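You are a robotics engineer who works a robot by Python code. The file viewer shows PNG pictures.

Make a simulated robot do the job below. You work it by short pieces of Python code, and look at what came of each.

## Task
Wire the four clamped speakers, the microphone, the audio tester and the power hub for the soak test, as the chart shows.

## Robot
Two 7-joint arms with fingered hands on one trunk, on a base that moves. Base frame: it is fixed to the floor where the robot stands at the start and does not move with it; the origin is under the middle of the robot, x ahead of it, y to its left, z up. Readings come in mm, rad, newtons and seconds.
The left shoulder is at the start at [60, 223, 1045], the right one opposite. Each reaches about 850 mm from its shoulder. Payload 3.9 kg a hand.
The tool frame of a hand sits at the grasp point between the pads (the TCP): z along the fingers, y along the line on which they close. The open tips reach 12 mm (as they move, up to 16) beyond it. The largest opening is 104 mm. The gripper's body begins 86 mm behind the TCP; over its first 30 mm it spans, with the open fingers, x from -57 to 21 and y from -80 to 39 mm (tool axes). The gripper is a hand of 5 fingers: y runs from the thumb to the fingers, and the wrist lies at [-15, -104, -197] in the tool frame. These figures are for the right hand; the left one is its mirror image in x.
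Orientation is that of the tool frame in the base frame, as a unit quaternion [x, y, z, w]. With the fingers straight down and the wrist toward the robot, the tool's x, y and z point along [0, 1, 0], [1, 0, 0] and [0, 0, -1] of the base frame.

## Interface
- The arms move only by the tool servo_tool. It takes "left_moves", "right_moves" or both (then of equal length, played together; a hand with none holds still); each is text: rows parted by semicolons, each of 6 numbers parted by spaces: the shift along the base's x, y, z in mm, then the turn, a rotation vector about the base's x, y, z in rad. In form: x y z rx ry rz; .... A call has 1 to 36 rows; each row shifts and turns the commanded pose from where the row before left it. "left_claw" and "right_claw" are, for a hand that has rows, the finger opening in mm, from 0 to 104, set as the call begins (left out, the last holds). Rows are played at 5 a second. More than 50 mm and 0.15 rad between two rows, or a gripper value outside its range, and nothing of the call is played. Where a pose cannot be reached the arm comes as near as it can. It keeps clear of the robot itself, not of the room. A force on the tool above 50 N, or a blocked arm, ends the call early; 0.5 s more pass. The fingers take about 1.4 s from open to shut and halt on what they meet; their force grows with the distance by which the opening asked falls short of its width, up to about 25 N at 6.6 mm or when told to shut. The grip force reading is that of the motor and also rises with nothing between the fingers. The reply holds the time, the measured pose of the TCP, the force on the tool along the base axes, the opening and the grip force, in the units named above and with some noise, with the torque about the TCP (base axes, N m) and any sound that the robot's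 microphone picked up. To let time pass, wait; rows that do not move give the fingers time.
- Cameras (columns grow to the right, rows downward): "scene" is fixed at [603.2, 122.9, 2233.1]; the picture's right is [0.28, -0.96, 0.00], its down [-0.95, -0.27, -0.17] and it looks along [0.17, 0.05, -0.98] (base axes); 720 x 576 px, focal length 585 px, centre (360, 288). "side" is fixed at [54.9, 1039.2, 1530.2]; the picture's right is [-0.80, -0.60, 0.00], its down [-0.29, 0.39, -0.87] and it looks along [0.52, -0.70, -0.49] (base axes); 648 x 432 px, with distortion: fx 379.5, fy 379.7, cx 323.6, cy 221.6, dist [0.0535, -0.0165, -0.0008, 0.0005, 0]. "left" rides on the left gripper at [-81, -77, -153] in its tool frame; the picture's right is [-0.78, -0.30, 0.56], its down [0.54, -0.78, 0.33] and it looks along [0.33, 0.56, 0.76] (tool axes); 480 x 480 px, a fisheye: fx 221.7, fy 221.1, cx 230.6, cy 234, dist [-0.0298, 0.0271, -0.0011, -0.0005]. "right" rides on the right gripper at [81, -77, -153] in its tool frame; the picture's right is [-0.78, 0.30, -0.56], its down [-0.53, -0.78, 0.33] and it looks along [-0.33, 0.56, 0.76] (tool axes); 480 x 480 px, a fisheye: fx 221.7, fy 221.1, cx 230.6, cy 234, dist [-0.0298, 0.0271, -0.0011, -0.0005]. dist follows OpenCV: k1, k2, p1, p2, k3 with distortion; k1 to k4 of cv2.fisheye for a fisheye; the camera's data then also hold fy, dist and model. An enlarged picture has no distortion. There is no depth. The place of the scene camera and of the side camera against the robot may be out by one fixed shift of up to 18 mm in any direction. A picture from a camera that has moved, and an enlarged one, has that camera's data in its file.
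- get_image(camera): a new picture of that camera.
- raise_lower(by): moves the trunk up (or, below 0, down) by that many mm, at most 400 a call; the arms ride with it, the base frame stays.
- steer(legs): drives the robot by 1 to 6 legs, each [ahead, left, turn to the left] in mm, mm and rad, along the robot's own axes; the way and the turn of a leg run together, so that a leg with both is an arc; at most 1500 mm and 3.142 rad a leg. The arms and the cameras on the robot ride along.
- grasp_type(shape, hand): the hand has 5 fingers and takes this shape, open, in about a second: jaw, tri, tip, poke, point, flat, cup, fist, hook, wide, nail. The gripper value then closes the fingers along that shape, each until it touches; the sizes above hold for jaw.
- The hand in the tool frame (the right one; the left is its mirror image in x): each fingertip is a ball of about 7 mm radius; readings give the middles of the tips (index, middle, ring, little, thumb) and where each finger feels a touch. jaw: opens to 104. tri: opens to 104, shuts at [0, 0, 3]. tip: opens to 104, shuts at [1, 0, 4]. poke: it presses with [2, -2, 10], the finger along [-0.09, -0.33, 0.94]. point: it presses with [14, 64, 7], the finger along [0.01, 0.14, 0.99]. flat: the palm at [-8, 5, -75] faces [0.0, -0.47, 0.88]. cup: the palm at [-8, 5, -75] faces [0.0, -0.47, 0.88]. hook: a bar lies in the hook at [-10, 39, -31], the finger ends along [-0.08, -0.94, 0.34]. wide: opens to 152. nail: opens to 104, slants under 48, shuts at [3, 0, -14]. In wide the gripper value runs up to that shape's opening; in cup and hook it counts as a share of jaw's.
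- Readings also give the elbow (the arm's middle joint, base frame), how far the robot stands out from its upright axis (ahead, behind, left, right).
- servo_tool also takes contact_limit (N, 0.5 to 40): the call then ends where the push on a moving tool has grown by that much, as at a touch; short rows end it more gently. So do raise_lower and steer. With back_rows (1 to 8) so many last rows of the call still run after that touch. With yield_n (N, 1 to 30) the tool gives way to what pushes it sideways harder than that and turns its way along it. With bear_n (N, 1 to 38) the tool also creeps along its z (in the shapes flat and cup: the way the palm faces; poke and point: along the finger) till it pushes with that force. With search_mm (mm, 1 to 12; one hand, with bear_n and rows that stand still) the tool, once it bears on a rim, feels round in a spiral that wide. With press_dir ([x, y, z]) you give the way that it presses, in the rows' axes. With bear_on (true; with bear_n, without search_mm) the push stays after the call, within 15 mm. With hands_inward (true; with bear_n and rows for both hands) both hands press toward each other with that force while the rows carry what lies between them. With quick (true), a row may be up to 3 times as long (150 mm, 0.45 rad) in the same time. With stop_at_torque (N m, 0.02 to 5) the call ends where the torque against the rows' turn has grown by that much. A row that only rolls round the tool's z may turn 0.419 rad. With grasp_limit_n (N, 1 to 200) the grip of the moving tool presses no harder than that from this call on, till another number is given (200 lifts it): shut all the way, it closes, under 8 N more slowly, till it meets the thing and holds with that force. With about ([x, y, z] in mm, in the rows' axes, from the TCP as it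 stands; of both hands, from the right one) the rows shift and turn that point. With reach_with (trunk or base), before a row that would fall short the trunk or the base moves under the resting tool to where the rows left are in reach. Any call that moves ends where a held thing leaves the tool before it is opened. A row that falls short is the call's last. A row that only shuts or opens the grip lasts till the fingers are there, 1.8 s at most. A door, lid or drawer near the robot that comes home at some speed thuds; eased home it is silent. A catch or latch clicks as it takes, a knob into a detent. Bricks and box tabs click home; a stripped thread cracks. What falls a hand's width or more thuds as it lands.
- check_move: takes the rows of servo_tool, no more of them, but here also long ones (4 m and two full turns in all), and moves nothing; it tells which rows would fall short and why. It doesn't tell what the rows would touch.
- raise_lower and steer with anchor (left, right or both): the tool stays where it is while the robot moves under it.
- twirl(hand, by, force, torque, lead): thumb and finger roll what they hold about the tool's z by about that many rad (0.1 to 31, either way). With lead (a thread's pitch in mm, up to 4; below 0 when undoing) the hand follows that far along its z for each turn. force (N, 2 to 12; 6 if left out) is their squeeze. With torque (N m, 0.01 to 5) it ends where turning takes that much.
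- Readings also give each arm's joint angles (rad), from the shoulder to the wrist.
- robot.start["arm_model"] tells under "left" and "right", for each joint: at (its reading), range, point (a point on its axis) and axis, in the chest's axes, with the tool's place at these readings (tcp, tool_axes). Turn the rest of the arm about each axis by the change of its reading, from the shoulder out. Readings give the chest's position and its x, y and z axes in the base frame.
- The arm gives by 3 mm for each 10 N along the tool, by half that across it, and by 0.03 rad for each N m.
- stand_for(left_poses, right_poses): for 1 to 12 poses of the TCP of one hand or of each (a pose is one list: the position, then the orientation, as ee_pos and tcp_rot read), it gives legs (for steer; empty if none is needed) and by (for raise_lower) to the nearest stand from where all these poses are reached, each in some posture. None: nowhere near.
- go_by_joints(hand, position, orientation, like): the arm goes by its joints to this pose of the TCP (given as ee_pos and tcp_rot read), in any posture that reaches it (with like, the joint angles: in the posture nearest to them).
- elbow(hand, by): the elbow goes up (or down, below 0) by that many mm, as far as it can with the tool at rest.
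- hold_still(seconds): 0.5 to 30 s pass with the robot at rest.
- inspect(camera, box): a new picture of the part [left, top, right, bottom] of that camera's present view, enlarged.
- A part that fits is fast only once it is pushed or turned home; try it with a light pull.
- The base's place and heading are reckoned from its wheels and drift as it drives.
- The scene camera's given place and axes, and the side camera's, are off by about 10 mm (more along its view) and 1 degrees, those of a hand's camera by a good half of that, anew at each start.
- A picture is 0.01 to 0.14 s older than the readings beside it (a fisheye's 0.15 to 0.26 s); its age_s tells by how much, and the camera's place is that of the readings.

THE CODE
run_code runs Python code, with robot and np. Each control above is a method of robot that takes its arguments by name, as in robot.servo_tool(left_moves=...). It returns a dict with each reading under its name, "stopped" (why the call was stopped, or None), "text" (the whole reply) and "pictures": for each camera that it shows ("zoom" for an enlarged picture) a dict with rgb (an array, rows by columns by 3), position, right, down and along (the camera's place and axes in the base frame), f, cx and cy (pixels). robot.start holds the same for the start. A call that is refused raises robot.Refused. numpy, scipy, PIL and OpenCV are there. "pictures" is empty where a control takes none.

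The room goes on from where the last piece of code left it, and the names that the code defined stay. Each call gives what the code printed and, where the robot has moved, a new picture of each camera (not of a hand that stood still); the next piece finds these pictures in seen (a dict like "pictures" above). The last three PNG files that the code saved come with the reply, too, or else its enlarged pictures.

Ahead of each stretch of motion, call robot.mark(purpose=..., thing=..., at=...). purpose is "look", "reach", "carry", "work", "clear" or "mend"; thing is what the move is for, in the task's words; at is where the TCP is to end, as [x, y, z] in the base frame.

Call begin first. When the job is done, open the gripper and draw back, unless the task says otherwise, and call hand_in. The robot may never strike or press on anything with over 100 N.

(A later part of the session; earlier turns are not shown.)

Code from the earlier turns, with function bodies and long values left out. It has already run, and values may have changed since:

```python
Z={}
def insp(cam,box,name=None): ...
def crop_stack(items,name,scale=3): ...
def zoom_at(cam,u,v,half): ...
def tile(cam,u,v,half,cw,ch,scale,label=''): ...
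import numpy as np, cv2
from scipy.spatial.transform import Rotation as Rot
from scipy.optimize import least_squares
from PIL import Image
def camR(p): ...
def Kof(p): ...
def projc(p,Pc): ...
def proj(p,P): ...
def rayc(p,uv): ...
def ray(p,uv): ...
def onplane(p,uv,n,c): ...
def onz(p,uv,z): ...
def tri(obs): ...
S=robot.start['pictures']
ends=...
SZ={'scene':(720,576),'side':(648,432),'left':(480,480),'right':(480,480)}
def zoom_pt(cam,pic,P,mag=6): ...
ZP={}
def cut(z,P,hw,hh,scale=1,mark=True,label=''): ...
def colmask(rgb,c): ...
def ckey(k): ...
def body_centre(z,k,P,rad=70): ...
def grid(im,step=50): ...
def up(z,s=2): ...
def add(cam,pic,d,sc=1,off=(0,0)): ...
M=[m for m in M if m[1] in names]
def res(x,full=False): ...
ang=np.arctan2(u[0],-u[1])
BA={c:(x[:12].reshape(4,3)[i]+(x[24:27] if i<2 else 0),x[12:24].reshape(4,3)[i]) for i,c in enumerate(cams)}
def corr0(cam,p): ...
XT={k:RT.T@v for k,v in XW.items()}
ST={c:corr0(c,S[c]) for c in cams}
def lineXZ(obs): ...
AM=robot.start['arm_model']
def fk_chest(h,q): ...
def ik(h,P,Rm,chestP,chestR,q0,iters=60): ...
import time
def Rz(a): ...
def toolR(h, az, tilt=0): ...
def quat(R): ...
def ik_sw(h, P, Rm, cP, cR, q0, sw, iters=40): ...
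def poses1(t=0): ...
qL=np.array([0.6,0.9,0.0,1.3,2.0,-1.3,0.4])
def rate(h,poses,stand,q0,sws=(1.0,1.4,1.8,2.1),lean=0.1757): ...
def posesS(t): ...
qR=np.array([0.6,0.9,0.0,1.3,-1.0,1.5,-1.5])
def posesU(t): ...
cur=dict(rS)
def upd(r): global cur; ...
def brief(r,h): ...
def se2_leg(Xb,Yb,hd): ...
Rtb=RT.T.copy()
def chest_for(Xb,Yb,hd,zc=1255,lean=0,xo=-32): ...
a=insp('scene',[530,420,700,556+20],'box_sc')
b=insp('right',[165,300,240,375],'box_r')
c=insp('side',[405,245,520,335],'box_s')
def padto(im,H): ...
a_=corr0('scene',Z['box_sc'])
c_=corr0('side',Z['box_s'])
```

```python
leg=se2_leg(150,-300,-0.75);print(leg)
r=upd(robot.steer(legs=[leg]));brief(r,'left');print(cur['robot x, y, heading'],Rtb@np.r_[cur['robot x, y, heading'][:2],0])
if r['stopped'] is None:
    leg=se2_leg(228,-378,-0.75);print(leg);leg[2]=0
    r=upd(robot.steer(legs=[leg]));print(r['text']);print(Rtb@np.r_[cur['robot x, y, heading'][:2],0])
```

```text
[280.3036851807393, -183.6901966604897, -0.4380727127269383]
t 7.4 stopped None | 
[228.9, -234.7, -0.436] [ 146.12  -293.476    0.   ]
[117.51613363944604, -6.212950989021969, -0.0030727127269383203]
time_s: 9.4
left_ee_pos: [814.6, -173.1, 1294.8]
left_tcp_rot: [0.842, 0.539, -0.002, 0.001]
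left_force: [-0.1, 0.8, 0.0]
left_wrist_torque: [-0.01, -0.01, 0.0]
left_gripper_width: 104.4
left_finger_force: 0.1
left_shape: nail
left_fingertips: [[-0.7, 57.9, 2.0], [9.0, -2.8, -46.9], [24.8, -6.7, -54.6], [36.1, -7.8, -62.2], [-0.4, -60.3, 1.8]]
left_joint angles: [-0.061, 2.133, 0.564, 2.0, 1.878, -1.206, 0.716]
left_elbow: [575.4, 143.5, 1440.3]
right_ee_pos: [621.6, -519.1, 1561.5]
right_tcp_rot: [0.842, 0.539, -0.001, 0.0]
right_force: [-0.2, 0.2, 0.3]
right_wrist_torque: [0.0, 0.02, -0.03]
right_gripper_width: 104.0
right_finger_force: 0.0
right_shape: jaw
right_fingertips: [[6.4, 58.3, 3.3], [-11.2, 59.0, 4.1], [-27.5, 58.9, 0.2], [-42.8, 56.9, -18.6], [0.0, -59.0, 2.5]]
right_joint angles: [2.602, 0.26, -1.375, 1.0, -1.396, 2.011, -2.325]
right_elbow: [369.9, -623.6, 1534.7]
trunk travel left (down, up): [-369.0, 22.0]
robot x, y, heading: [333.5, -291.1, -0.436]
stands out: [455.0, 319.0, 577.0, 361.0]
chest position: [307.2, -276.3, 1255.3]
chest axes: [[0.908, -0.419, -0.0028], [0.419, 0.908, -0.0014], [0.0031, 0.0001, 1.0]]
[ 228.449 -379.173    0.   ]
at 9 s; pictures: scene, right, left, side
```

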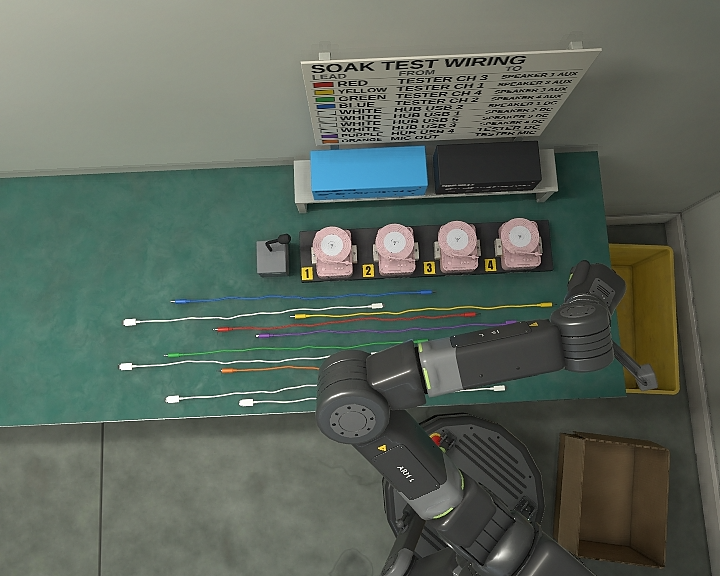

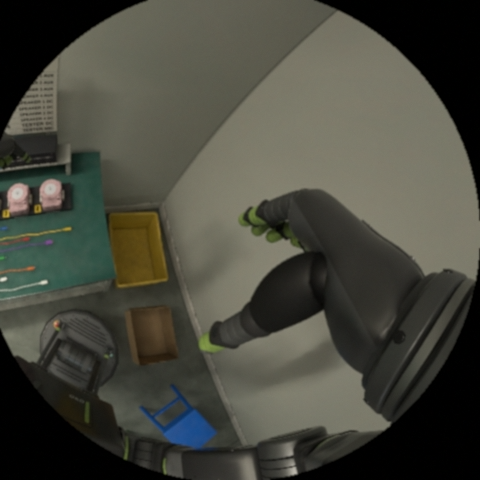

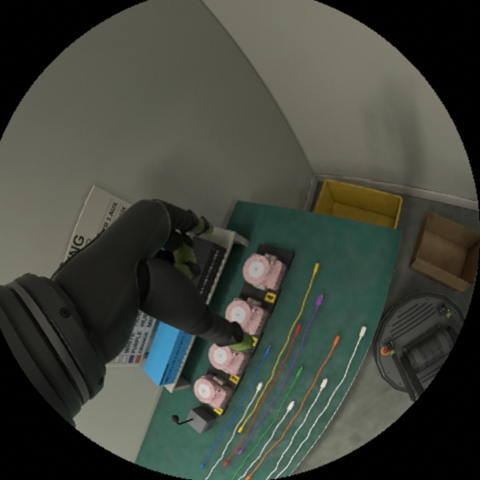

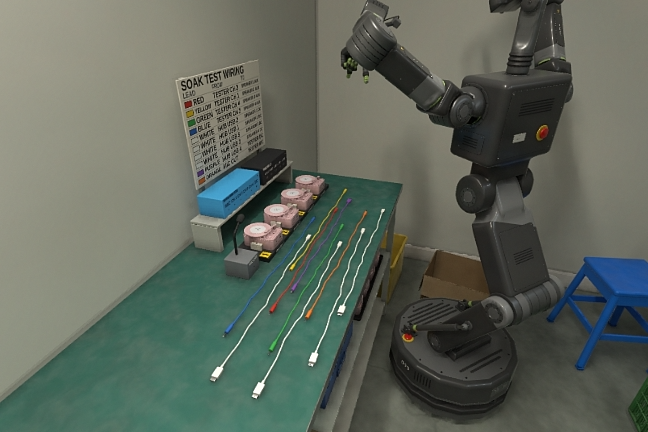

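```python
lib3=r'''
def sample(p,P):
    uv=proj(p,P.reshape(-1,3))-0.5
    mx=uv[:,0].reshape(P.shape[:2]).astype(np.float32);my=uv[:,1].reshape(P.shape[:2]).astype(np.float32)
    H,W=p['rgb'].shape[:2]
    ok=((mx>=0)&(mx<=W-1)&(my>=0)&(my<=H-1))
    return cv2.remap(p['rgb'],mx,my,cv2.INTER_CUBIC,borderMode=cv2.BORDER_REPLICATE),ok
def ortho(p,C,e1,e2,h1,h2,res):
    a=np.arange(-round(h1/res),round(h1/res)+1)*res;b=np.arange(-round(h2/res),round(h2/res)+1)*res
    return sample(p,np.array(C)+a[None,:,None]*np.array(e1,float)+b[:,None,None]*np.array(e2,float))
EH=(np.array([0,-1.,0]),np.array([-1.,0,0]));EV=(np.array([0,-1.,0]),np.array([0,0,-1.]))
def feat(im):
    g=cv2.cvtColor(im,cv2.COLOR_RGB2GRAY).astype(np.float32) if im.ndim==3 else im
    g=np.log(g+25)
    return cv2.GaussianBlur(g,(0,0),1.2)-cv2.GaussianBlur(g,(0,0),7)
def feat_s(im):
    h=cv2.cvtColor(im,cv2.COLOR_RGB2HSV)[...,1].astype(np.float32)
    return cv2.GaussianBlur(h,(0,0),1.2)-cv2.GaussianBlur(h,(0,0),7)
def match(p,name,srch):
    L=LM[name];P=XT[name];res=L['res'];e1,e2=L['e'];h1,h2=L['h']
    f=feat_s if L.get('sat') else feat
    ref,_=ortho(fixc(L['cam'],L['pic']),P,e1,e2,h1,h2,res)
    im,ok=ortho(p,P,e1,e2,h1+srch,h2+srch,res)
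    if ok.mean()<0.8: return None
    c=cv2.matchTemplate(f(im),f(ref),cv2.TM_CCOEFF_NORMED)
    j,i=np.unravel_index(c.argmax(),c.shape)
    if i in(0,c.shape[1]-1) or j in(0,c.shape[0]-1): return None
    di=0.5*(c[j,i-1]-c[j,i+1])/(c[j,i-1]-2*c[j,i]+c[j,i+1]);dj=0.5*(c[j-1,i]-c[j+1,i])/(c[j-1,i]-2*c[j,i]+c[j+1,i])
    Q=P+e1*(i+di-(c.shape[1]-1)/2)*res+e2*(j+dj-(c.shape[0]-1)/2)*res
    return proj(p,Q)[0],float(c[j,i]),Q-P
def setpose(p,C,R):
    q=dict(p);q['position']=np.array(C);q['right'],q['down'],q['along']=R;return q
def fixc(cam,p):
    return setpose(p,*CAL[cam]) if isinstance(cam,str) else setpose(p,*viewpose(VIEWS[cam]))
def handpose(h,C,R,stand,dv=None,mount=None,tb=None):
    m=CAL['m'+h] if mount is None else mount; s=CAL['st'][stand] if tb is None else tb
    if dv is not None: m=m+dv
    C=C+R.T@m[:3];R=(R.T@Rot.from_rotvec(m[3:]).as_matrix()).T
    A=Rz(s[2]);return A@C+[s[0],s[1],0],R@A.T
def viewpose(v): return handpose(v['h'],v['C'],v['R'],v['stand'],v['dv'])
def inview(base,P,maxang=1.2):
    d=camR(base)@(P-base['position']);return np.arccos(d[2]/np.linalg.norm(d))<maxang
def zoomP(cam,base,P,half_mm=None,mag=None):
    W,H=SZ[cam];u,v=proj(base,P)[0]
    if mag is None: 
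        w=max(half_mm*base['f']/np.linalg.norm(P-base['position']),W/12)
    else: w=W/mag/2
    w=min(w,W/4);h=w*H/W
    u=min(max(u,w),W-w);v=min(max(v,h),H-h)
    return insp(cam,[round(u-w),round(v-h),round(u+w),round(v+h)])
def newview(h,srch=5,thr=0.6,names=None,verbose=True,solve=True):
    ps=[robot.get_image(camera=h)['pictures'][h] for _ in range(3)]
    C=np.mean([p['position'] for p in ps],0);R=camR({a:np.mean([p[a] for p in ps],0) for a in('right','down','along')})
    v=dict(h=h,C=C,R=R,stand=STAND,dv=np.zeros(6),obs={},pic=ps[-1]);VIEWS.append(v)
    base=setpose(ps[-1],*viewpose(v));out=[]
    for n,L in LM.items():
        if names is not None and n not in names: continue
        P=XT[n];d=base['position']-P;nrm=np.cross(L['e'][1],L['e'][0])
        if not inview(base,P) or d@nrm/np.linalg.norm(d)<0.3 or np.linalg.norm(d)>(900 if srch>6 else 480): continue
        try: z=setpose(zoomP(h,base,P,half_mm=max(L['h'])*1.3+srch),*viewpose(v))
        except robot.Refused: continue
        m=match(z,n,srch)
        if m is not None and m[1]>thr:
            v['obs'][n]=rayc(z,m[0])[0];out.append('%s %.2f %s'%(n,m[1],m[2].round(1)))
    if verbose: print('; '.join(out))
    if solve: pnp(v,verbose)
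    return v
def pnp(v,verbose=True,sp=0.6,sr=0.003):
    ns=list(v['obs'])
    if not ns: print('no landmarks');return
    X=np.array([XT[n] for n in ns]);D=np.array([v['obs'][n] for n in ns])
    def f(x,raw=False):
        C,R=handpose(v['h'],v['C'],v['R'],v['stand'],x);e=np.cross(X-C,D@R)
        return e if raw else np.r_[e.ravel()/0.25,x[:3]/sp,x[3:]/sr]
    s=least_squares(f,np.zeros(6),loss='cauchy',f_scale=2.5,x_scale=[1,1,1,.01,.01,.01]);v['dv']=s.x
    if verbose: print('pnp n',len(ns),'dv',s.x[:3].round(2),s.x[3:].round(4),'res',dict(zip(ns,np.linalg.norm(f(s.x,True),axis=1).round(2).tolist())))
'''
exec(lib3)
CAL={c:(ST[c]['position'],camR(ST[c])) for c in ('scene','side')}
for h in ('left','right'):
    R0=camR(S[h]);CAL['m'+h]=np.r_[R0@BA[h][0],R0@BA[h][1]]
CAL['st']=[np.array([0,0,-ang]),np.array([0,0,-ang])];STAND=1
VIEWS=[dict(h=h,C=S[h]['position'],R=camR(S[h]),stand=0,dv=np.zeros(6),obs={}) for h in ('left','right')]
FOBS={'scene':{},'side':{}};WT={}
for cam,k,z,uv in M:
    if (cam,k)==('left','w2A'): continue
    d=rayc(z,uv)[0]
    if cam in FOBS: FOBS[cam][k]=d
    else: VIEWS[['left','right'].index(cam)]['obs'][k]=d
    WT[k]=1.0 if k in ends else 0.4
LM={}
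def addLM(name,P,pic,h,e=EH,res=0.25,cam='scene',**kw):
    XT[name]=np.array(P,float);LM[name]=dict(pic=pic,h=h,e=e,res=res,cam=cam,**kw);WT[name]=0.25
    p=fixc(cam,pic);d=camR(p)@(XT[name]-p['position']);d/=np.linalg.norm(d)
    (FOBS[cam] if isinstance(cam,str) else VIEWS[cam]['obs'])[name]=d
XT['n2']=(XT['n1']+XT['n3'])/2
for i,pic in zip((1,2,3,4),('sc_s1','sc_s23','sc_s23','sc_s34')):
    addLM('Ln%d'%i,XT['n%d'%i],Z[pic if i!=2 else 'sc_s23'] if i!=2 else Z['sc_tester'],(15,17)) if i!=2 else None
    addLM('Ld%d'%i,XT['d%d'%i],Z[pic],(29,29),res=0.35,sat=True)
    addLM('Lk%d'%i,XT['k%d'%i],Z[pic],(6.5,6.5),res=0.2)
    addLM('Lb%d'%i,XT['k%d'%i]+[0,-37,0],Z[pic],(13,5),res=0.2)
z=zoomP('scene',fixc('scene',S['scene']),XT['n2'],mag=6);addLM('Ln2',XT['n2'],z,(15,17))
# check against the side camera
for n in LM:
    z=fixc('side',zoomP('side',fixc('side',S['side']),XT[n],mag=6));m=match(z,n,4)
    print(n,None if m is None else (round(m[1],2),m[2].round(1)),end='; ')
    if m is not None and m[1]>0.6: FOBS['side'][n]=rayc(z,m[0])[0]
print()
v=newview('left',srch=20,thr=0.5,solve=False);v2=newview('right',srch=20,thr=0.5,solve=False)
Image.fromarray(np.hstack([cv2.resize(ortho(fixc('scene',LM[n]['pic']),XT[n],*LM[n]['e'],*LM[n]['h'],0.2)[0],(120,120)) for n in LM][:12])).save('t.png')
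```

```text
Ln1 (0.89, array([ 0.3, -0.7,  0. ])); Ld1 (0.95, array([0.1, 0.2, 0. ])); Lk1 (0.37, array([-0.2,  0.3,  0. ])); Lb1 (0.57, array([-0.1, -0.2,  0. ])); Ld2 (0.93, array([-0.1,  0.2,  0. ])); Lk2 (0.4, array([-0.2, -0.2,  0. ])); Lb2 (0.53, array([-0.2, -0.6,  0. ])); Ln3 (0.63, array([-0.2,  0.1,  0. ])); Ld3 (0.92, array([-0. , -0.4,  0. ])); Lk3 (0.37, array([-0.2,  0.1,  0. ])); Lb3 (0.53, array([-0.2, -0.5,  0. ])); Ln4 (0.53, array([ 0.1, -1.1,  0. ])); Ld4 (0.88, array([ 0. , -0.2,  0. ])); Lk4 (0.34, array([ 0. , -0.6,  0. ])); Lb4 (0.55, array([-0.2, -1.2,  0. ])); Ln2 (0.72, array([ 0.2, -0.5,  0. ])); 
Ln1 0.62 [-3.2 -0.4  0. ]; Ld1 0.91 [-3.  0.  0.]; Lk1 0.70 [-3.1 -0.8  0. ]; Lb1 0.71 [-2.9 -0.1  0. ]; Ld2 0.90 [-1.7  1.1  0. ]; Lk2 0.77 [-1.9  0.7  0. ]; Lb2 0.75 [-1.4  1.1  0. ]; Ld3 0.72 [-0.3  2.   0. ]; Lk3 0.74 [-0.4  1.5  0. ]; Lb3 0.78 [-0.4  1.8  0. ]; Ln4 0.92 [0.5 2.  0. ]; Ld4 0.97 [0.8 2.4 0. ]; Lk4 0.79 [0.9 2.1 0. ]; Lb4 0.80 [1.3 2.2 0. ]; Ln2 0.80 [-1.9  0.5  0. ]
at 9 s; pictures: t.png
```

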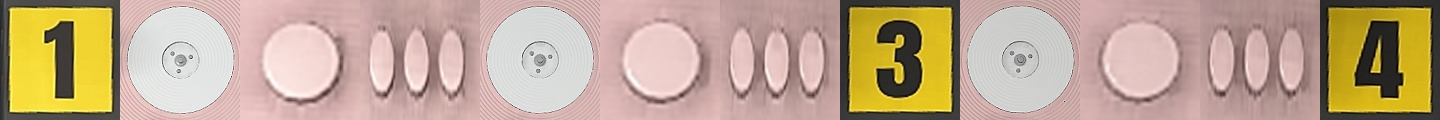

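```python
lib4=r'''
from scipy.sparse import lil_matrix
def bundle(verbose=True):
    cnt={}
    for o in list(FOBS.values())+[v['obs'] for v in VIEWS]:
        for n in o: cnt[n]=cnt.get(n,0)+1
    ns=[n for n in cnt];ix={n:i for i,n in enumerate(ns)};nS=len(CAL['st']);nV=len(VIEWS)
    fc=['scene','side'];oS=24;oV=oS+3*nS;oX=oV+6*nV
    x0=np.r_[np.zeros(12),CAL['mleft'],CAL['mright'],np.ravel(CAL['st']),np.ravel([v['dv'] for v in VIEWS]),np.ravel([XT[n] for n in ns])]
    groups=[(FOBS[c]) for c in fc]+[v['obs'] for v in VIEWS]
    G=[(np.array([ix[n] for n in o],int),np.array([o[n] for n in o]).reshape(-1,3),np.array([WT.get(n,0.4) for n in o])) for o in groups]
    X00=x0[oX:].copy()
    def poses(x):
        P=[(CAL[c][0]+x[6*i:6*i+3],CAL[c][1]@Rot.from_rotvec(x[6*i+3:6*i+6]).as_matrix().T) for i,c in enumerate(fc)]
        for j,v in enumerate(VIEWS):
            P.append(handpose(v['h'],v['C'],v['R'],None,x[oV+6*j:oV+6*j+6],x[12:18] if v['h']=='left' else x[18:24],x[oS+3*v['stand']:oS+3*v['stand']+3]))
        return P
    flat=[[n for n in ns if n[:-1]==p] for p in('Ln','Ld','Lk','Lb')]
    def f(x,raw=False):
        X=x[oX:].reshape(-1,3);E=[]
        for (C,R),(ii,D,w) in zip(poses(x),G):
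            if len(ii)==0: E.append(np.zeros((0,3)));continue
            d=X[ii]-C;e=np.cross(d,D@R)
            E.append(e if raw else e/(w*np.maximum(1,np.minimum(np.linalg.norm(d,axis=1)/450,1.5)))[:,None])
        if raw: return E
        e=np.concatenate(E);n2=(e**2).sum(1,keepdims=True);e=e*np.sqrt(np.log1p(n2/6)*6/(n2+1e-12))
        s6=np.array([4,4,4,.008,.008,.008]);sv=np.array([.4,.4,.4,.002,.002,.002])
        return np.r_[e.ravel(),x[12:18]/s6,x[18:24]/s6,(x[oV:oX].reshape(-1,6)/sv).ravel(),(x[oX:]-X00)/30,
            (X[ix['MIC'],:2]-[1032,3])/0.02,(X[ix['U5'],0]-1032)/0.02,np.concatenate([(X[[ix[n] for n in g],2]-X[[ix[n] for n in g],2].mean())/0.15 for g in flat])]
    x=x0.copy();sc=np.ones(len(x));
    for a in [3,9,15,21]+[oV+6*j+3 for j in range(nV)]: sc[a:a+3]=0.002
    sc[oS+2:oV:3]=0.002
    for it in range(6):
        r0=f(x);J=np.empty((len(r0),len(x)))
        for k in range(len(x)):
            y=x.copy();y[k]+=0.01*sc[k];J[:,k]=(f(y)-r0)/0.01
        dx=np.linalg.solve(J.T@J+1e-4*np.eye(len(x)),-J.T@r0);x=x+dx*sc
        if np.abs(dx).max()<0.03: break
    E=f(x,True);P=poses(x)
    for i,c in enumerate(fc): CAL[c]=P[i]
    CAL['mleft']=x[12:18];CAL['mright']=x[18:24];CAL['st']=list(x[oS:oV].reshape(-1,3))
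    for j,v in enumerate(VIEWS): v['dv']=x[oV+6*j:oV+6*j+6]
    dX=x[oX:].reshape(-1,3)-X00.reshape(-1,3)
    for n in ns: XT[n]=x[oX:].reshape(-1,3)[ix[n]]
    if verbose:
        print('it',it,'med res',[round(float(np.median(np.linalg.norm(e,axis=1))),2) for e in E if len(e)])
        print('mounts',CAL['mleft'].round(4),CAL['mright'].round(4));print('stands',np.round(CAL['st'],4).tolist())
        print('dv',np.array([v['dv'] for v in VIEWS[-4:]]).round(4).tolist());print('moved',dX.mean(0).round(2),'A1',XT['A1'].round(1),'D4',XT['D4'].round(1),'U5',XT['U5'].round(1))
    return dX.mean(0)
def TB():
    s=CAL['st'][STAND];return Rz(s[2]),np.array([s[0],s[1],0.])
def pose(h,r=None):
    r=cur if r is None else r;A,t=TB()
    return A@np.array(r[h+'_ee_pos'])+t,A@Rot.from_quat(r[h+'_tcp_rot']).as_matrix()
def toB(P): A,t=TB();return (A.T@(np.array(P)-t)).round(1).tolist()
def forceT(h,r=None): r=cur if r is None else r;return TB()[0]@np.array(r[h+'_force'])
def path(P0,R0,wps,step=35,rstep=0.11,ease=True,cutr=40):
    # wps: list of (P,R); corners are rounded; returns poses per row
    Ps=[np.array(P0,float)]+[np.array(w[0],float) for w in wps];Rs=[R0]
    for w in wps: Rs.append(Rs[-1] if w[1] is None else w[1])
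    dense=[];rv=[]
    for i in range(len(wps)):
        d=Rot.from_matrix(Rs[i+1]@Rs[i].T).as_rotvec();n=max(2,int(max(np.linalg.norm(Ps[i+1]-Ps[i]),np.linalg.norm(d)*200)))
        for s in np.arange(n)/n: dense.append(Ps[i]+s*(Ps[i+1]-Ps[i]));rv.append(Rot.from_rotvec(d*s).as_matrix()@Rs[i])
    dense.append(Ps[-1]);rv.append(Rs[-1]);dense=np.array(dense);N=len(dense)
    sm=dense.copy()
    for i in range(N):
        k=min(int(cutr),i,N-1-i);sm[i]=dense[i-k:i+k+1].mean(0)
    RR=Rot.from_matrix(np.array(rv));dr=(RR[1:]*RR[:-1].inv()).magnitude()
    u=np.r_[0,np.cumsum(np.maximum(np.linalg.norm(np.diff(sm,axis=0),axis=1)/step,dr/rstep)+1e-9)];U=u[-1]
    if ease and U>1.5:
        n=int(np.ceil(U+1.2));w=np.ones(n);w[0]=w[-1]=0.45
        if n>5: w[1]=w[-2]=0.85;w=np.r_[w[:3],1,w[3:]]
    else: w=np.ones(max(1,int(np.ceil(U))))
    us=np.cumsum(w)/w.sum()*U;out=[]
    for a in us:
        fi=np.interp(a,u,np.arange(N));i=min(int(fi),N-2);s=fi-i
        out.append((sm[i]*(1-s)+sm[i+1]*s,(Rot.from_rotvec((RR[i+1]*RR[i].inv()).as_rotvec()*s)*RR[i]).as_matrix()))
    return out
def rows_of(P0,R0,ps):
    A=TB()[0];rows=[]
    for P,R in ps:
        rows.append(np.r_[A.T@(P-P0),A.T@Rot.from_matrix(R@R0.T).as_rotvec()]);P0,R0=P,R
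    return rows
def rtxt(rows): return '; '.join('%.3f %.3f %.3f %.5f %.5f %.5f'%tuple(r) for r in rows)
def show(h):
    P,R=pose(h);q=np.array(cur[h+'_joint angles']);rg=np.array(AM[h]['range']);mg=np.minimum(q-rg[:,0],rg[:,1]-q)
    xi=R[:,0]*(1 if h=='right' else -1)
    print(' P',P.round(1),'az %.1f pitch %.1f roll %.1f'%(np.degrees(np.arctan2(xi[1],xi[0])),np.degrees(np.arcsin(xi[2])),np.degrees(np.arcsin(R[2,1]))),'F',forceT(h).round(1),'w',cur[h+'_gripper_width'],'gf',cur[h+'_finger_force'],'margin %.2f j%d'%(mg.min(),mg.argmin()+1),'elbow',(TB()[0]@cur[h+'_elbow']+TB()[1]).round())
def play(h,rows,claw=None,**kw):
    a={h+'_moves':rtxt(rows)}
    if claw is not None: a[h+'_claw']=float(claw)
    r=upd(robot.servo_tool(**a,**kw));brief(r,h);show(h);return r
def go(h,wps,claw=None,check=False,step=35,rstep=0.11,ease=True,cutr=40,still=0,**kw):
    P0,R0=pose(h);rows=rows_of(P0,R0,path(P0,R0,wps,step,rstep,ease,cutr))+[np.zeros(6)]*still
    if check:
        t=robot.check_move(**{h+'_moves':rtxt(rows)})['text'];print(len(rows),'rows:',t);return t
    return play(h,rows,claw,**kw)
def rel(h,d,n=1,claw=None,still=0,rot=(0,0,0),**kw):
    A=TB()[0];return play(h,[np.r_[A.T@np.array(d,float),A.T@np.array(rot,float)]/n]*n+[np.zeros(6)]*still,claw,**kw)
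def mark(purpose,thing,P): robot.mark(purpose=purpose,thing=thing,at=toB(P))
'''
exec(lib4)
VIEWS[:]=[w for w in VIEWS if len(w['obs'])]
def add_plugs(v,keys):
    base=setpose(v['pic'],*viewpose(v));o=[]
    for k in keys:
        if not inview(base,XT[k],1.0): continue
        z=setpose(zoomP(v['h'],base,XT[k],half_mm=40),*viewpose(v));sc=z['f']/np.linalg.norm(XT[k]-z['position'])
        c=body_centre(z,k,XT[k],rad=12*sc)
        if c is None: continue
        e=np.linalg.norm(np.cross(XT[k]-z['position'],ray(z,c+0.5)))
        if e<7: v['obs'][k]=rayc(z,c+0.5)[0];o.append((k,round(e,1)))
    print(o)
add_plugs(VIEWS[2],list(ends))
t0=time.time();bundle();print(time.time()-t0)
show('left')
Rp=toolR('left',-np.pi/2)
go('left',[(XT['blR']+[-15,0,120],Rp),(XT['blR']+[0,0,45],Rp)],check=True)
```

```text
[('w1C', np.float64(1.7)), ('w2C', np.float64(2.5)), ('w3C', np.float64(1.6)), ('w4C', np.float64(0.9)), ('puL', np.float64(3.1)), ('puR', np.float64(1.5)), ('blR', np.float64(2.0)), ('yeL', np.float64(2.6)), ('yeR', np.float64(2.5)), ('reR', np.float64(1.4)), ('grR', np.float64(1.2)), ('orR', np.float64(1.7))]
it 5 med res [0.12, 0.13, 0.27, 0.23, 1.93]
mounts [ 2.941 -1.573 -5.873  0.01   0.007  0.001] [-4.079 -3.309  2.071 -0.    -0.005 -0.001]
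stands [[1.4785, -1.1611, -0.3084], [-0.5251, -1.2289, -0.3092]]
dv [[0.0199, -0.0206, -0.0694, 0.0008, 0.0002, -0.0], [-0.0408, -0.0331, 0.0207, -0.0, -0.0003, -0.0001], [0.0095, 0.0049, 0.0106, -0.0002, 0.0002, 0.0001]]
moved [-0.15  0.34 -0.4 ] A1 [863.2   7.7 852.5] D4 [ 863.3 -465.   852.1] U5 [1032.  -440.   938.2]
2.7503304481506348
 P [ 722.8 -414.  1294.8] az -132.5 pitch 0.3 roll -0.0 F [0.1 0.8 0. ] w 104.4 gf 0.1 margin 0.43 j2 elbow [ 591.  -40. 1440.]
17 rows: every row is in reach
left fingertips at the last pose, as now bent (base frame): [[903.0, 56.0, 864.0], [842.0, 46.0, 913.0], [834.0, 60.0, 921.0], [829.0, 70.0, 928.0], [791.0, 20.0, 864.0]]
at 9 s; pictures: scene, side, 203_zoom.png, 204_zoom.png, 205_zoom.png
```

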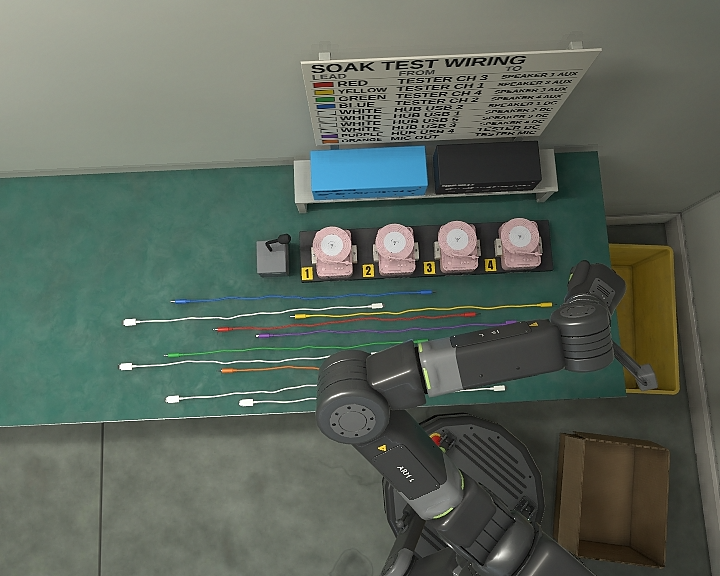

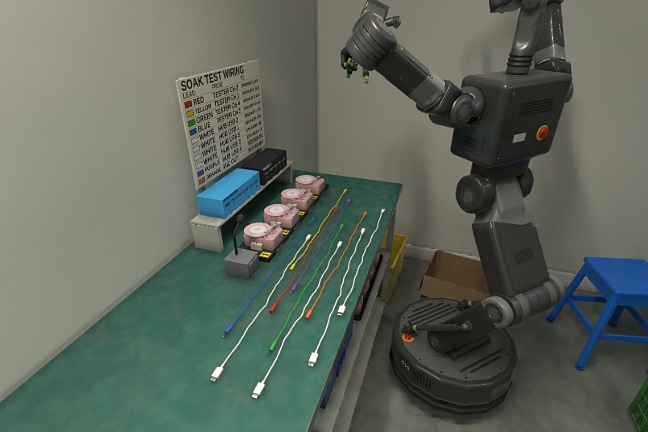

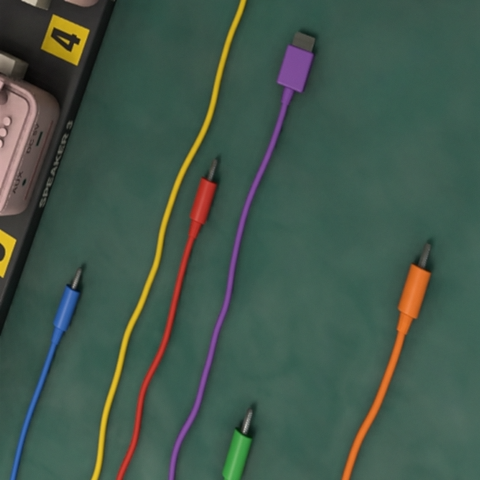

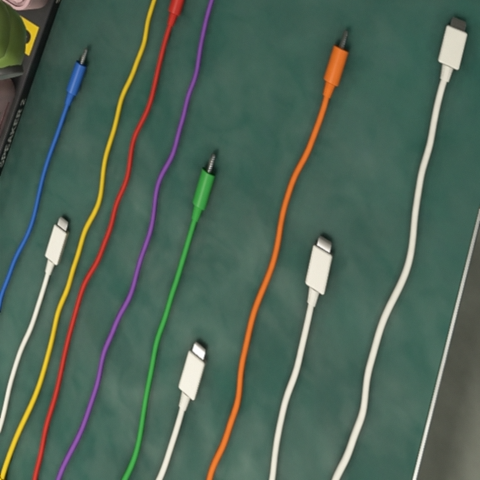

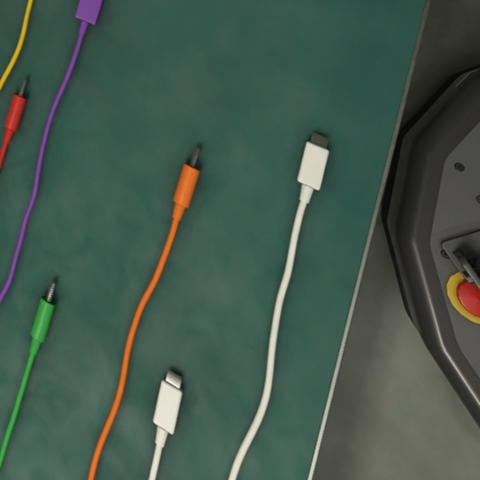

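```python
lib4=lib4.replace("e=np.concatenate(E);n2=(e**2).sum(1,keepdims=True);e=e*np.sqrt(np.log1p(n2/6)*6/(n2+1e-12))","e=np.concatenate(E)\n        if W[0] is None: W[0]=1/np.sqrt(1+(e**2).sum(1,keepdims=True)/W[1])\n        e=e*W[0]")
lib4=lib4.replace("    for it in range(6):\n        r0=f(x)","    W=[None,1]\n    for it in range(7):\n        W[0]=None;W[1]=[400,50,10,6,6,6,6][it];r0=f(x)").replace("if np.abs(dx).max()<0.03: break","if it>2 and np.abs(dx).max()<0.05: break")
exec(lib4);bundle()
def plug_pose(p,k,P,az0,z=None,half=40):
    # fit body axis in an ortho picture at the plug's axis height
    P=np.array(P,float);res=0.2
    a=np.array([np.cos(az0),np.sin(az0),0]);b=np.array([a[1],-a[0],0])
    im,_=ortho(p,P,a,b,half,20,res)
    m=colmask(im,ckey(k));m=cv2.morphologyEx(m,cv2.MORPH_CLOSE,np.ones((9,9),np.uint8))
    o=cv2.morphologyEx(m,cv2.MORPH_OPEN,cv2.getStructuringElement(cv2.MORPH_RECT,(39,39)))
    n,lab,st,cen=cv2.connectedComponentsWithStats(o);c0=np.array([(im.shape[1]-1)/2,(im.shape[0]-1)/2])
    j=1+np.argmin(np.linalg.norm(cen[1:]-c0,axis=1));o=(lab==j)
    xs=np.where(o.any(0))[0];x0,x1=xs[0],xs[-1]
    cols=np.arange(x0+12,x1-12);top=[];bot=[]
    for c in cols:
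        ys=np.where(o[:,c])[0];y0,y1=ys[0],ys[-1]
        for _ in range(8):
            if m[y0-1,c]: y0-=1
            if m[y1+1,c]: y1+=1
        top.append(y0);bot.append(y1)
    top=np.array(top);bot=np.array(bot);sl,ic=np.polyfit(cols,(top+bot)/2,1)
    xc=(x0+x1)/2;C=P+a*(xc-c0[0])*res+b*(sl*xc+ic-c0[1])*res
    vis=im.copy();cv2.line(vis,(int(x0),int(round(sl*x0+ic))),(int(x1),int(round(sl*x1+ic))),(0,0,0),1)
    return C,az0-np.arctan(sl),(x1-x0+1)*res,float(np.median(bot-top+1))*res,vis
PL={};tiles=[]
for k in ends:
    az0=np.pi/2 if k[-1] in 'LA' else -np.pi/2
    try: C,az,Lg,Wd,vis=plug_pose(fixc('scene',ZP['scene',k]),k,XT[k],az0)
    except Exception as e: print(k,e);continue
    PL[k]=(C,az);print(k,C.round(1),'az %.1f L %.1f W %.1f'%(np.degrees(az),Lg,Wd));cv2.putText(vis,k,(3,14),0,0.5,(255,255,0),1);tiles.append(vis)
sel=[t for t,k in zip(tiles,PL) if k in('blR','w1C','puR','puL','w4A','grL')]
Image.fromarray(np.vstack([np.hstack(sel[:3]),np.hstack(sel[3:])])).save('t.png')
```

```text
it 3 med res [0.12, 0.12, 0.21, 0.21, 0.13]
mounts [ 2.392 -1.532 -6.149  0.007  0.006  0.001] [-4.192 -3.977  1.951 -0.    -0.006 -0.003]
stands [[1.5997, -1.1775, -0.3106], [1.7962, 1.6117, -0.3179]]
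dv [[0.0256, -0.0143, -0.0592, 0.0011, 0.0006, -0.0005], [-0.0419, -0.0398, 0.0195, -0.0, -0.0004, -0.0002], [-0.0017, -0.001, -0.0023, -0.0007, -0.0002, 0.0006]]
moved [-0.09 -0.05 -1.05] A1 [863.1   7.8 851.6] D4 [ 863.1 -465.2  850.9] U5 [1032.  -440.3  936.9]
w1A [782.1 491.3 820.4] az 91.1 L 30.6 W 15.6
w2A [676.8 498.9 820.2] az 90.0 L 30.6 W 15.8
w3A [595.4 387.6 820.6] az 92.5 L 31.8 W 15.6
w4A [579.5 214.8 820.4] az 90.4 L 32.8 W 15.6
w1C [ 793.9 -103.6  817.6] az -88.6 L 25.4 W 11.6
w2C [676.9 -96.2 816.3] az -90.0 L 25.2 W 11.6
w3C [ 623.1 -207.   817.1] az -87.2 L 25.6 W 11.6
w4C [ 584.8 -381.   818.1] az -89.5 L 26.0 W 11.6
puL [734.6 169.6 819. ] az 90.0 L 26.0 W 9.8
puR [ 734.9 -423.3  816.2] az -89.8 L 27.0 W 16.0
blL [827.  368.9 817.8] az 89.5 L 27.4 W 10.2
blR [ 821.5 -224.4  818.3] az -90.3 L 26.4 W 10.2
yeL [777.3  81.8 817.8] az 89.8 L 26.2 W 10.0
yeR [ 777.2 -511.4  817.4] az -90.0 L 27.2 W 10.0
reL [754.5 267.4 817.8] az 90.8 L 26.4 W 9.6
reR [ 762.3 -325.7  817.8] az -89.2 L 26.4 W 9.6
grL [698.7 384.9 818.6] az 90.4 L 27.4 W 10.0
grR [ 703.5 -207.9  818.4] az -89.6 L 26.2 W 10.2
orL [656.3 258.5 817. ] az 88.9 L 26.2 W 9.8
orR [ 645.2 -334.8  818.2] az -91.0 L 26.4 W 9.8
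at 9 s; pictures: t.png
```

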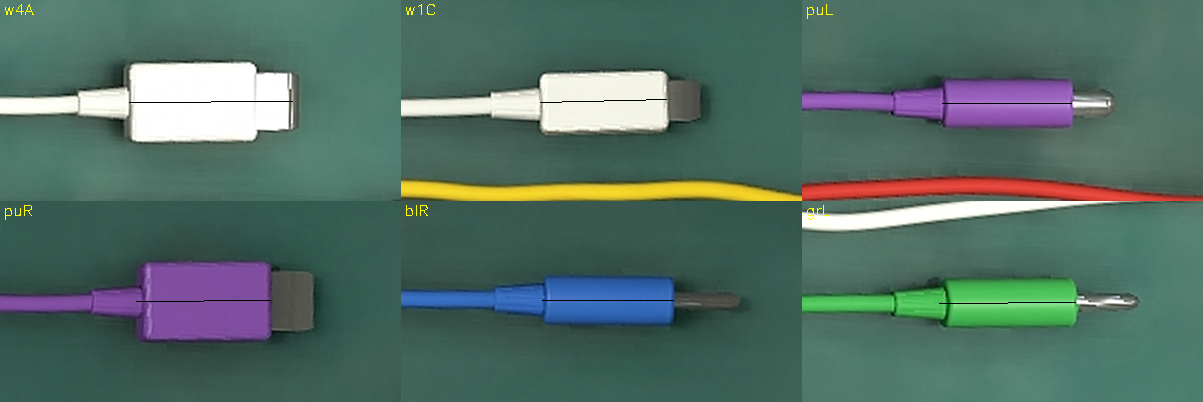

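```python
def tiny(): Image.fromarray(np.zeros((8,8,3),np.uint8)).save('t.png')
C,az=PL['blR'];Rp=toolR('left',az)
mark('reach','blue lead, right plug',C)
go('left',[(C+[-8,0,85],Rp)],claw=19,step=40)
print(cur['left_fingertips'],cur['left_joint angles'])
v=newview('left',srch=8);add_plugs(v,['blR','w1C','reR','grR','orR','w3C','puR','w2C']);bundle()
P,R=pose('left')
a=zoomP('side',fixc('side',S['side']),P+[0,0,20],mag=6);b=zoomP('left',setpose(v['pic'],*viewpose(v)),P,mag=5)
Image.fromarray(np.hstack([up(a),padto(cv2.resize(b['rgb'],(872,872)),872)])).save('t.png')
```

```text
t 13.4 stopped None | left joints allow a turn about the tool's z of: [3.84, -0.873]
 P [ 811.7 -226.   904.8] az -90.2 pitch -0.3 roll -0.1 F [ 0.2  0.5 -0.1] w 19.2 gf 0.0 margin 0.44 j4 elbow [ 504.    2. 1047.]
[[-3.1, 16.4, -13.7], [9.0, -3.6, -46.0], [24.8, -6.7, -54.6], [36.1, -7.8, -62.2], [-2.5, -18.2, -14.7]] [-0.398, 0.815, 0.412, 2.072, 0.426, -1.37, 0.846]
Ln3 0.94 [-0.6 -2.7  0. ]; Ld3 0.88 [-2.3 -1.7  0. ]; Lk3 0.73 [-1.6 -2.1  0. ]; Lb3 0.73 [-1.7 -1.3  0. ]; Ln4 0.94 [-0.8 -0.3  0. ]; Ld4 0.87 [-2.6  1.3  0. ]; Lk4 0.71 [-1.5  1.   0. ]; Lb4 0.68 [-1.9  1.7  0. ]
pnp n 8 dv [-2.59  0.22 -3.38] [-0.002 -0.001 -0.001] res {'Ln3': 0.16, 'Ld3': 0.18, 'Lk3': 0.18, 'Lb3': 0.22, 'Ln4': 0.12, 'Ld4': 0.16, 'Lk4': 0.11, 'Lb4': 0.25}
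[('blR', np.float64(0.4)), ('w1C', np.float64(4.9)), ('reR', np.float64(1.1)), ('w3C', np.float64(0.6)), ('puR', np.float64(0.8)), ('w2C', np.float64(1.5))]
it 6 med res [0.13, 0.14, 0.23, 0.21, 0.16, 0.09]
mounts [-0.243 -2.866 -5.846  0.008  0.007  0.002] [-2.785 -4.993  1.453 -0.001 -0.006 -0.002]
stands [[-5.3348, -1.3575, -0.3092], [-4.394, -1.7118, -0.3166]]
dv [[0.049, 0.0091, -0.0308, 0.0007, 0.0006, -0.0003], [-0.0278, -0.0499, 0.0145, -0.0001, -0.0003, -0.0001], [0.038, -0.0261, 0.0326, -0.0002, -0.0, 0.0005], [-0.0894, -0.0117, -0.0603, -0.0, -0.0001, -0.0001]]
moved [-1.25 -1.18 -3.53] A1 [861.7   7.8 847.9] D4 [ 861.8 -468.9  847.4] U5 [1032.  -443.8  934. ]
at 13 s; pictures: scene, left, side
```

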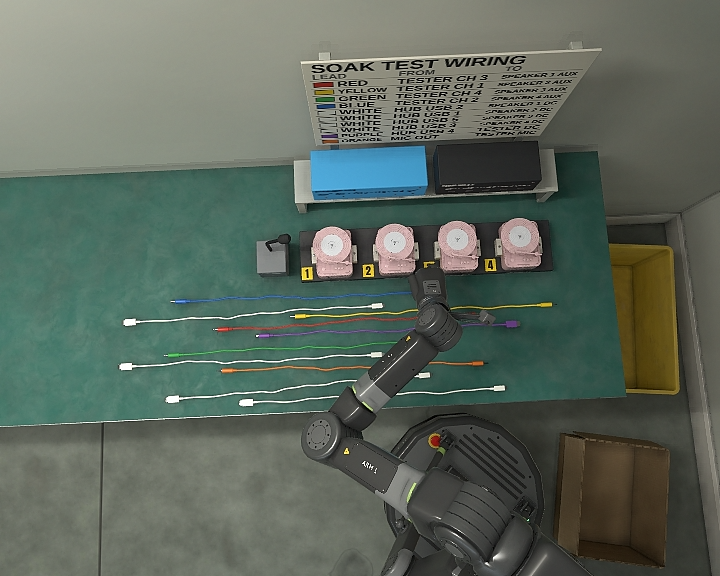

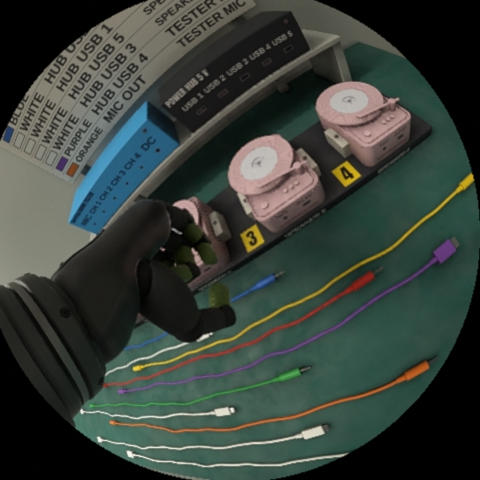

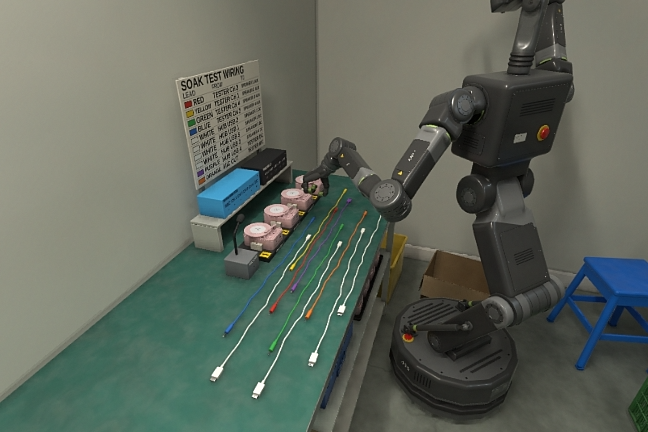

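```python
P,R=pose('left');print(P)
a=fixc('side',a)
Image.fromarray(np.hstack([cut(a,P+[0,0,25],110,110,4,False),cv2.resize(b['rgb'],(880,880))])).save('t.png')
```

```text
[ 805.856 -228.217  904.8  ]
at 13 s; pictures: t.png
```

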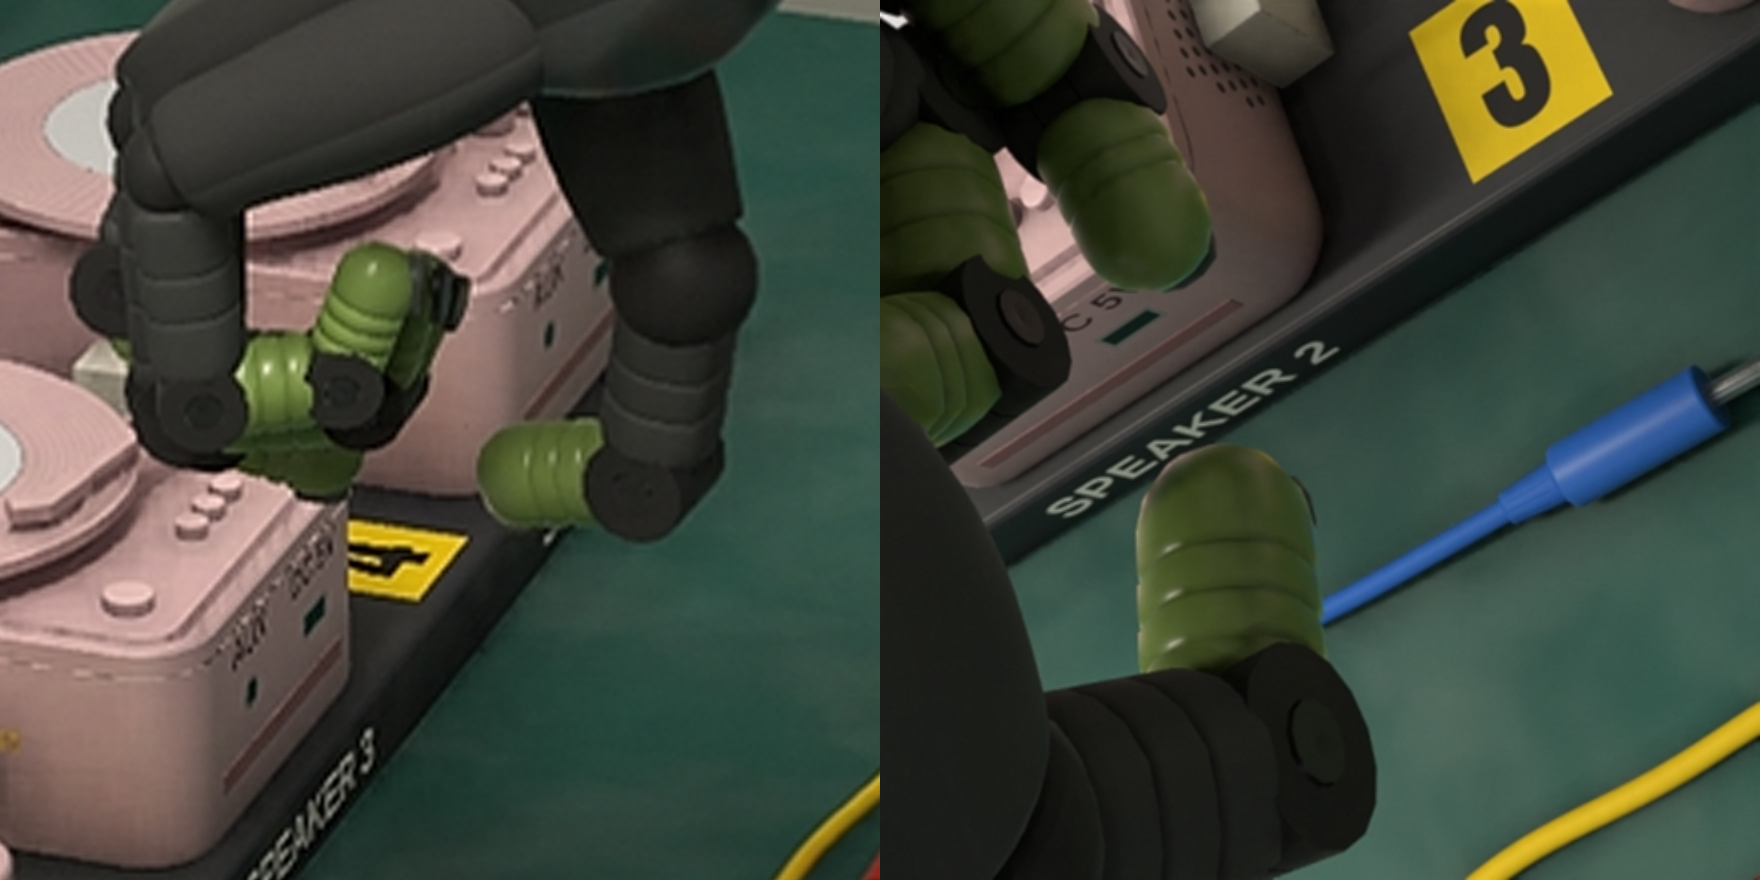

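```python
A,t=TB();x0,y0,h0=cur['robot x, y, heading'];pb=A@[x0,y0,0]+t;hd=h0+CAL['st'][STAND][2];print(pb,hd,cur['chest position'])
sws=(0.6,0.9,1.2,1.5,1.8,2.1)
for t_ in (0.0,0.2,0.35,0.5,0.7):
    ps=[(k,XT[k]+[0,0,3],toolR('left',-np.pi/2,t_)) for k in ['blR','yeR','w2C','w3C','w4C']]+[(k,XT[k]+[-15,0,0],toolR('left',0,t_)) for k in ['A1','A2','D2','A3','D3','A4','D4']]
    T=rate('left',ps,(pb[0],pb[1],hd,1255),qL,sws=sws,lean=0)
    print(t_,T.max(1).round(2),T.argmax(1))
tiny()
```

```text
[ 221.652 -381.983    0.   ] -0.7525848121814812 [305.7, -276.9, 1255.5]
0.0 [0.67 0.68 0.38 0.16 0.22 0.66 0.38 0.36 0.28 0.27 0.3  0.36] [4 4 1 2 0 5 4 4 4 4 5 5]
0.2 [0.71 0.8  0.45 0.21 0.18 0.49 0.27 0.24 0.17 0.15 0.13 0.15] [1 3 1 2 0 3 3 3 3 3 3 3]
0.35 [0.75 0.79 0.47 0.27 0.18 0.49 0.28 0.22 0.06 0.05 0.06 0.09] [0 0 1 1 0 2 3 3 2 2 2 2]
0.5 [0.77 0.78 0.49 0.31 0.21 0.61 0.31 0.26 0.13 0.14 0.08 0.05] [0 0 1 1 1 0 0 0 5 5 5 0]
0.7 [0.75 0.8  0.51 0.29 0.28 0.75 0.47 0.41 0.35 0.36 0.3  0.26] [0 0 1 1 3 0 0 0 5 5 5 5]
at 13 s; pictures: t.png
```

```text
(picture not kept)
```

```python
cP,cR=chest_for(pb[0],pb[1],hd,1255)
for t_ in (0.5,0.62):
  for k in ('A1','D2','A3','D4'):
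    s=''
    for sw in (0.3,0.7,1.1,1.5,1.9):
        o=ik_sw('left',XT[k]+[-15,0,0],toolR('left',0,t_),cP,cR,np.array([0.5,0.6,-0.3,1.5,0.4,-1.7,2.3]),sw)
        s+=' | %s ez%d'%(np.round(o[0],2)[[1,2,4,5,6]],o[2][3,2])
    print(t_,k,s)
tiny()
```

```text
0.5 A1  | [ 0.3   0.92 -0.35 -1.34  1.62] ez948 | [ 0.5   0.73 -0.15 -1.41  1.92] ez983 | [ 0.72  0.57  0.06 -1.43  2.23] ez1041 | [ 0.97  0.44  0.27 -1.38  2.54] ez1112 | [ 1.24  0.39  0.45 -1.27  2.84] ez1185
0.5 D2  | [ 0.28  0.43 -0.52 -1.65  1.97] ez943 | [ 0.56  0.19 -0.23 -1.77  2.27] ez979 | [ 0.85 -0.06  0.08 -1.79  2.59] ez1038 | [ 1.14 -0.45  0.38 -1.72  2.9 ] ez1110 | [ 1.32 -1.41  0.65 -1.56 -3.1 ] ez1185
0.5 A3  | [ 0.28  0.09 -0.56 -1.83  2.19] ez952 | [ 0.56 -0.2  -0.2  -1.94  2.48] ez986 | [ 0.81 -0.58  0.18 -1.94  2.8 ] ez1043 | [ 1.   -1.14  0.54 -1.84  3.09] ez1112 | [ 1.01 -1.87  0.85 -1.65 -2.96] ez1184
0.5 D4  | [ 0.14 -0.27 -0.51 -1.9   2.49] ez1000 | [ 0.32 -0.64 -0.1  -1.97  2.72] ez1025 | [ 0.46 -1.05  0.33 -1.94  2.95] ez1067 | [ 0.52 -1.5   0.73 -1.83 -3.14] ez1118 | [ 0.48 -1.95  1.09 -1.66 -3.  ] ez1171
0.62 A1  | [ 0.25  0.94 -0.37 -1.21  1.7 ] ez943 | [ 0.44  0.74 -0.21 -1.3   2.01] ez977 | [ 0.67  0.57 -0.04 -1.34  2.33] ez1034 | [ 0.93  0.43  0.14 -1.32  2.65] ez1104 | [ 1.19  0.35  0.3  -1.26  2.97] ez1176
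0.62 D2  | [ 0.24  0.42 -0.58 -1.55  2.07] ez939 | [ 0.53  0.19 -0.32 -1.69  2.36] ez974 | [ 0.83 -0.06 -0.03 -1.75  2.68] ez1032 | [ 1.11 -0.44  0.26 -1.71  3.  ] ez1103 | [ 1.31 -1.34  0.52 -1.59 -2.98] ez1176
0.62 A3  | [ 0.26  0.08 -0.63 -1.75  2.28] ez946 | [ 0.54 -0.22 -0.3  -1.89  2.56] ez980 | [ 0.8  -0.59  0.07 -1.92  2.88] ez1036 | [ 0.98 -1.14  0.43 -1.85 -3.1 ] ez1105 | [ 1.   -1.87  0.74 -1.68 -2.84] ez1175
0.62 D4  | [ 0.13 -0.3  -0.59 -1.86  2.57] ez990 | [ 0.32 -0.66 -0.19 -1.95  2.79] ez1016 | [ 0.45 -1.06  0.23 -1.94  3.03] ez1058 | [ 0.51 -1.51  0.63 -1.85 -3.03] ez1111 | [ 0.48 -1.96  1.   -1.69 -2.88] ez1164
at 13 s; pictures: t.png
```

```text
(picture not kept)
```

```python
def replan_plugs():
    for k in ends:
        az0=np.pi/2 if k[-1] in 'LA' else -np.pi/2
        P=XT[k].copy();P[2]=ZT+4.5
        C,az,Lg,Wd,vis=plug_pose(fixc('scene',ZP['scene',k]),k,P,az0);PL[k]=(C,az)
ZT=np.mean([XT[k][2] for k in ends if k[0]!='w' and k!='puR'])-4.9;print('table',ZT)
replan_plugs();C,az=PL['blR'];print(C)
TILT=0.5
mark('reach','blue lead, right plug',C)
r=upd(robot.grasp_type(shape='tip',hand='left'));brief(r,'left')
Rp=toolR('left',az,TILT)
go('left',[(C+[0,0,42]-Rp[:,2]*4,Rp)],claw=18,step=12,rstep=0.08,still=1)
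print(cur['left_fingertips'],cur['left_joint angles'])
v=newview('left',srch=5);add_plugs(v,['blR','reR','grR','orR','w3C','puR','w2C']);bundle()
P,R=pose('left')
a=fixc('side',zoomP('side',fixc('side',S['side']),P+[0,0,0],mag=6));b=zoomP('left',setpose(v['pic'],*viewpose(v)),P+[0,0,-15],mag=5)
Image.fromarray(np.hstack([cut(a,P+[0,0,10],110,110,3.5,False),cv2.resize(b['rgb'],(770,770))])).save('t.png')
```

```text
table 809.2069318193866
[ 819.966 -226.265  813.707]
t 14.3 stopped None | 
t 17.1 stopped None | left joints allow a turn about the tool's z of: [3.142, -2.618]
 P [ 819.8 -223.9  860. ] az -90.4 pitch 28.8 roll -0.1 F [-0.9  0.2  0.3] w 17.4 gf 0.0 margin 0.63 j1 elbow [ 434.    4. 1025.]
[[0.1, 16.3, 4.3], [9.0, -3.6, -46.0], [24.8, -6.7, -54.6], [38.0, -7.9, -60.7], [-0.7, -17.0, 2.9]] [-0.518, 0.639, 0.6, 1.812, 0.913, -0.836, 0.564]
Ln3 0.83 [-2.9  1.6  0. ]; Lk3 0.74 [-4.   2.9  0. ]; Lb3 0.72 [-4.3  3.7  0. ]; Ln4 0.91 [-3.9  4.7  0. ]
pnp n 4 dv [ 0.31 -2.23 -1.91] [ 0.004  0.002 -0.003] res {'Ln3': 0.45, 'Lk3': 0.26, 'Lb3': 0.3, 'Ln4': 0.02}
[('reR', np.float64(1.2)), ('grR', np.float64(2.4)), ('puR', np.float64(1.2))]
it 5 med res [0.13, 0.14, 0.24, 0.19, 0.14, 0.12, 0.16]
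mounts [ 5.455 -4.702 -4.734  0.012  0.007  0.005] [-0.981 -1.9    4.551 -0.003 -0.003  0.002]
stands [[-7.482, 2.0551, -0.3046], [-7.6616, -2.7431, -0.3107]]
dv [[-0.0098, -0.019, 0.0455, -0.0002, -0.0002, 0.0001], [-0.0425, -0.0918, 0.0256, 0.0005, -0.001, 0.002], [0.0741, 0.2779, 0.1359, -0.001, 0.0006, 0.0008], [-0.0024, -0.268, -0.2042, 0.001, 0.0001, -0.002]]
moved [-0.44 -0.54 -4.54] A1 [861.3   7.9 843.4] D4 [ 861.3 -470.7  842.6] U5 [1032.  -445.6  929.9]
at 17 s; pictures: scene, left, side, t.png
```

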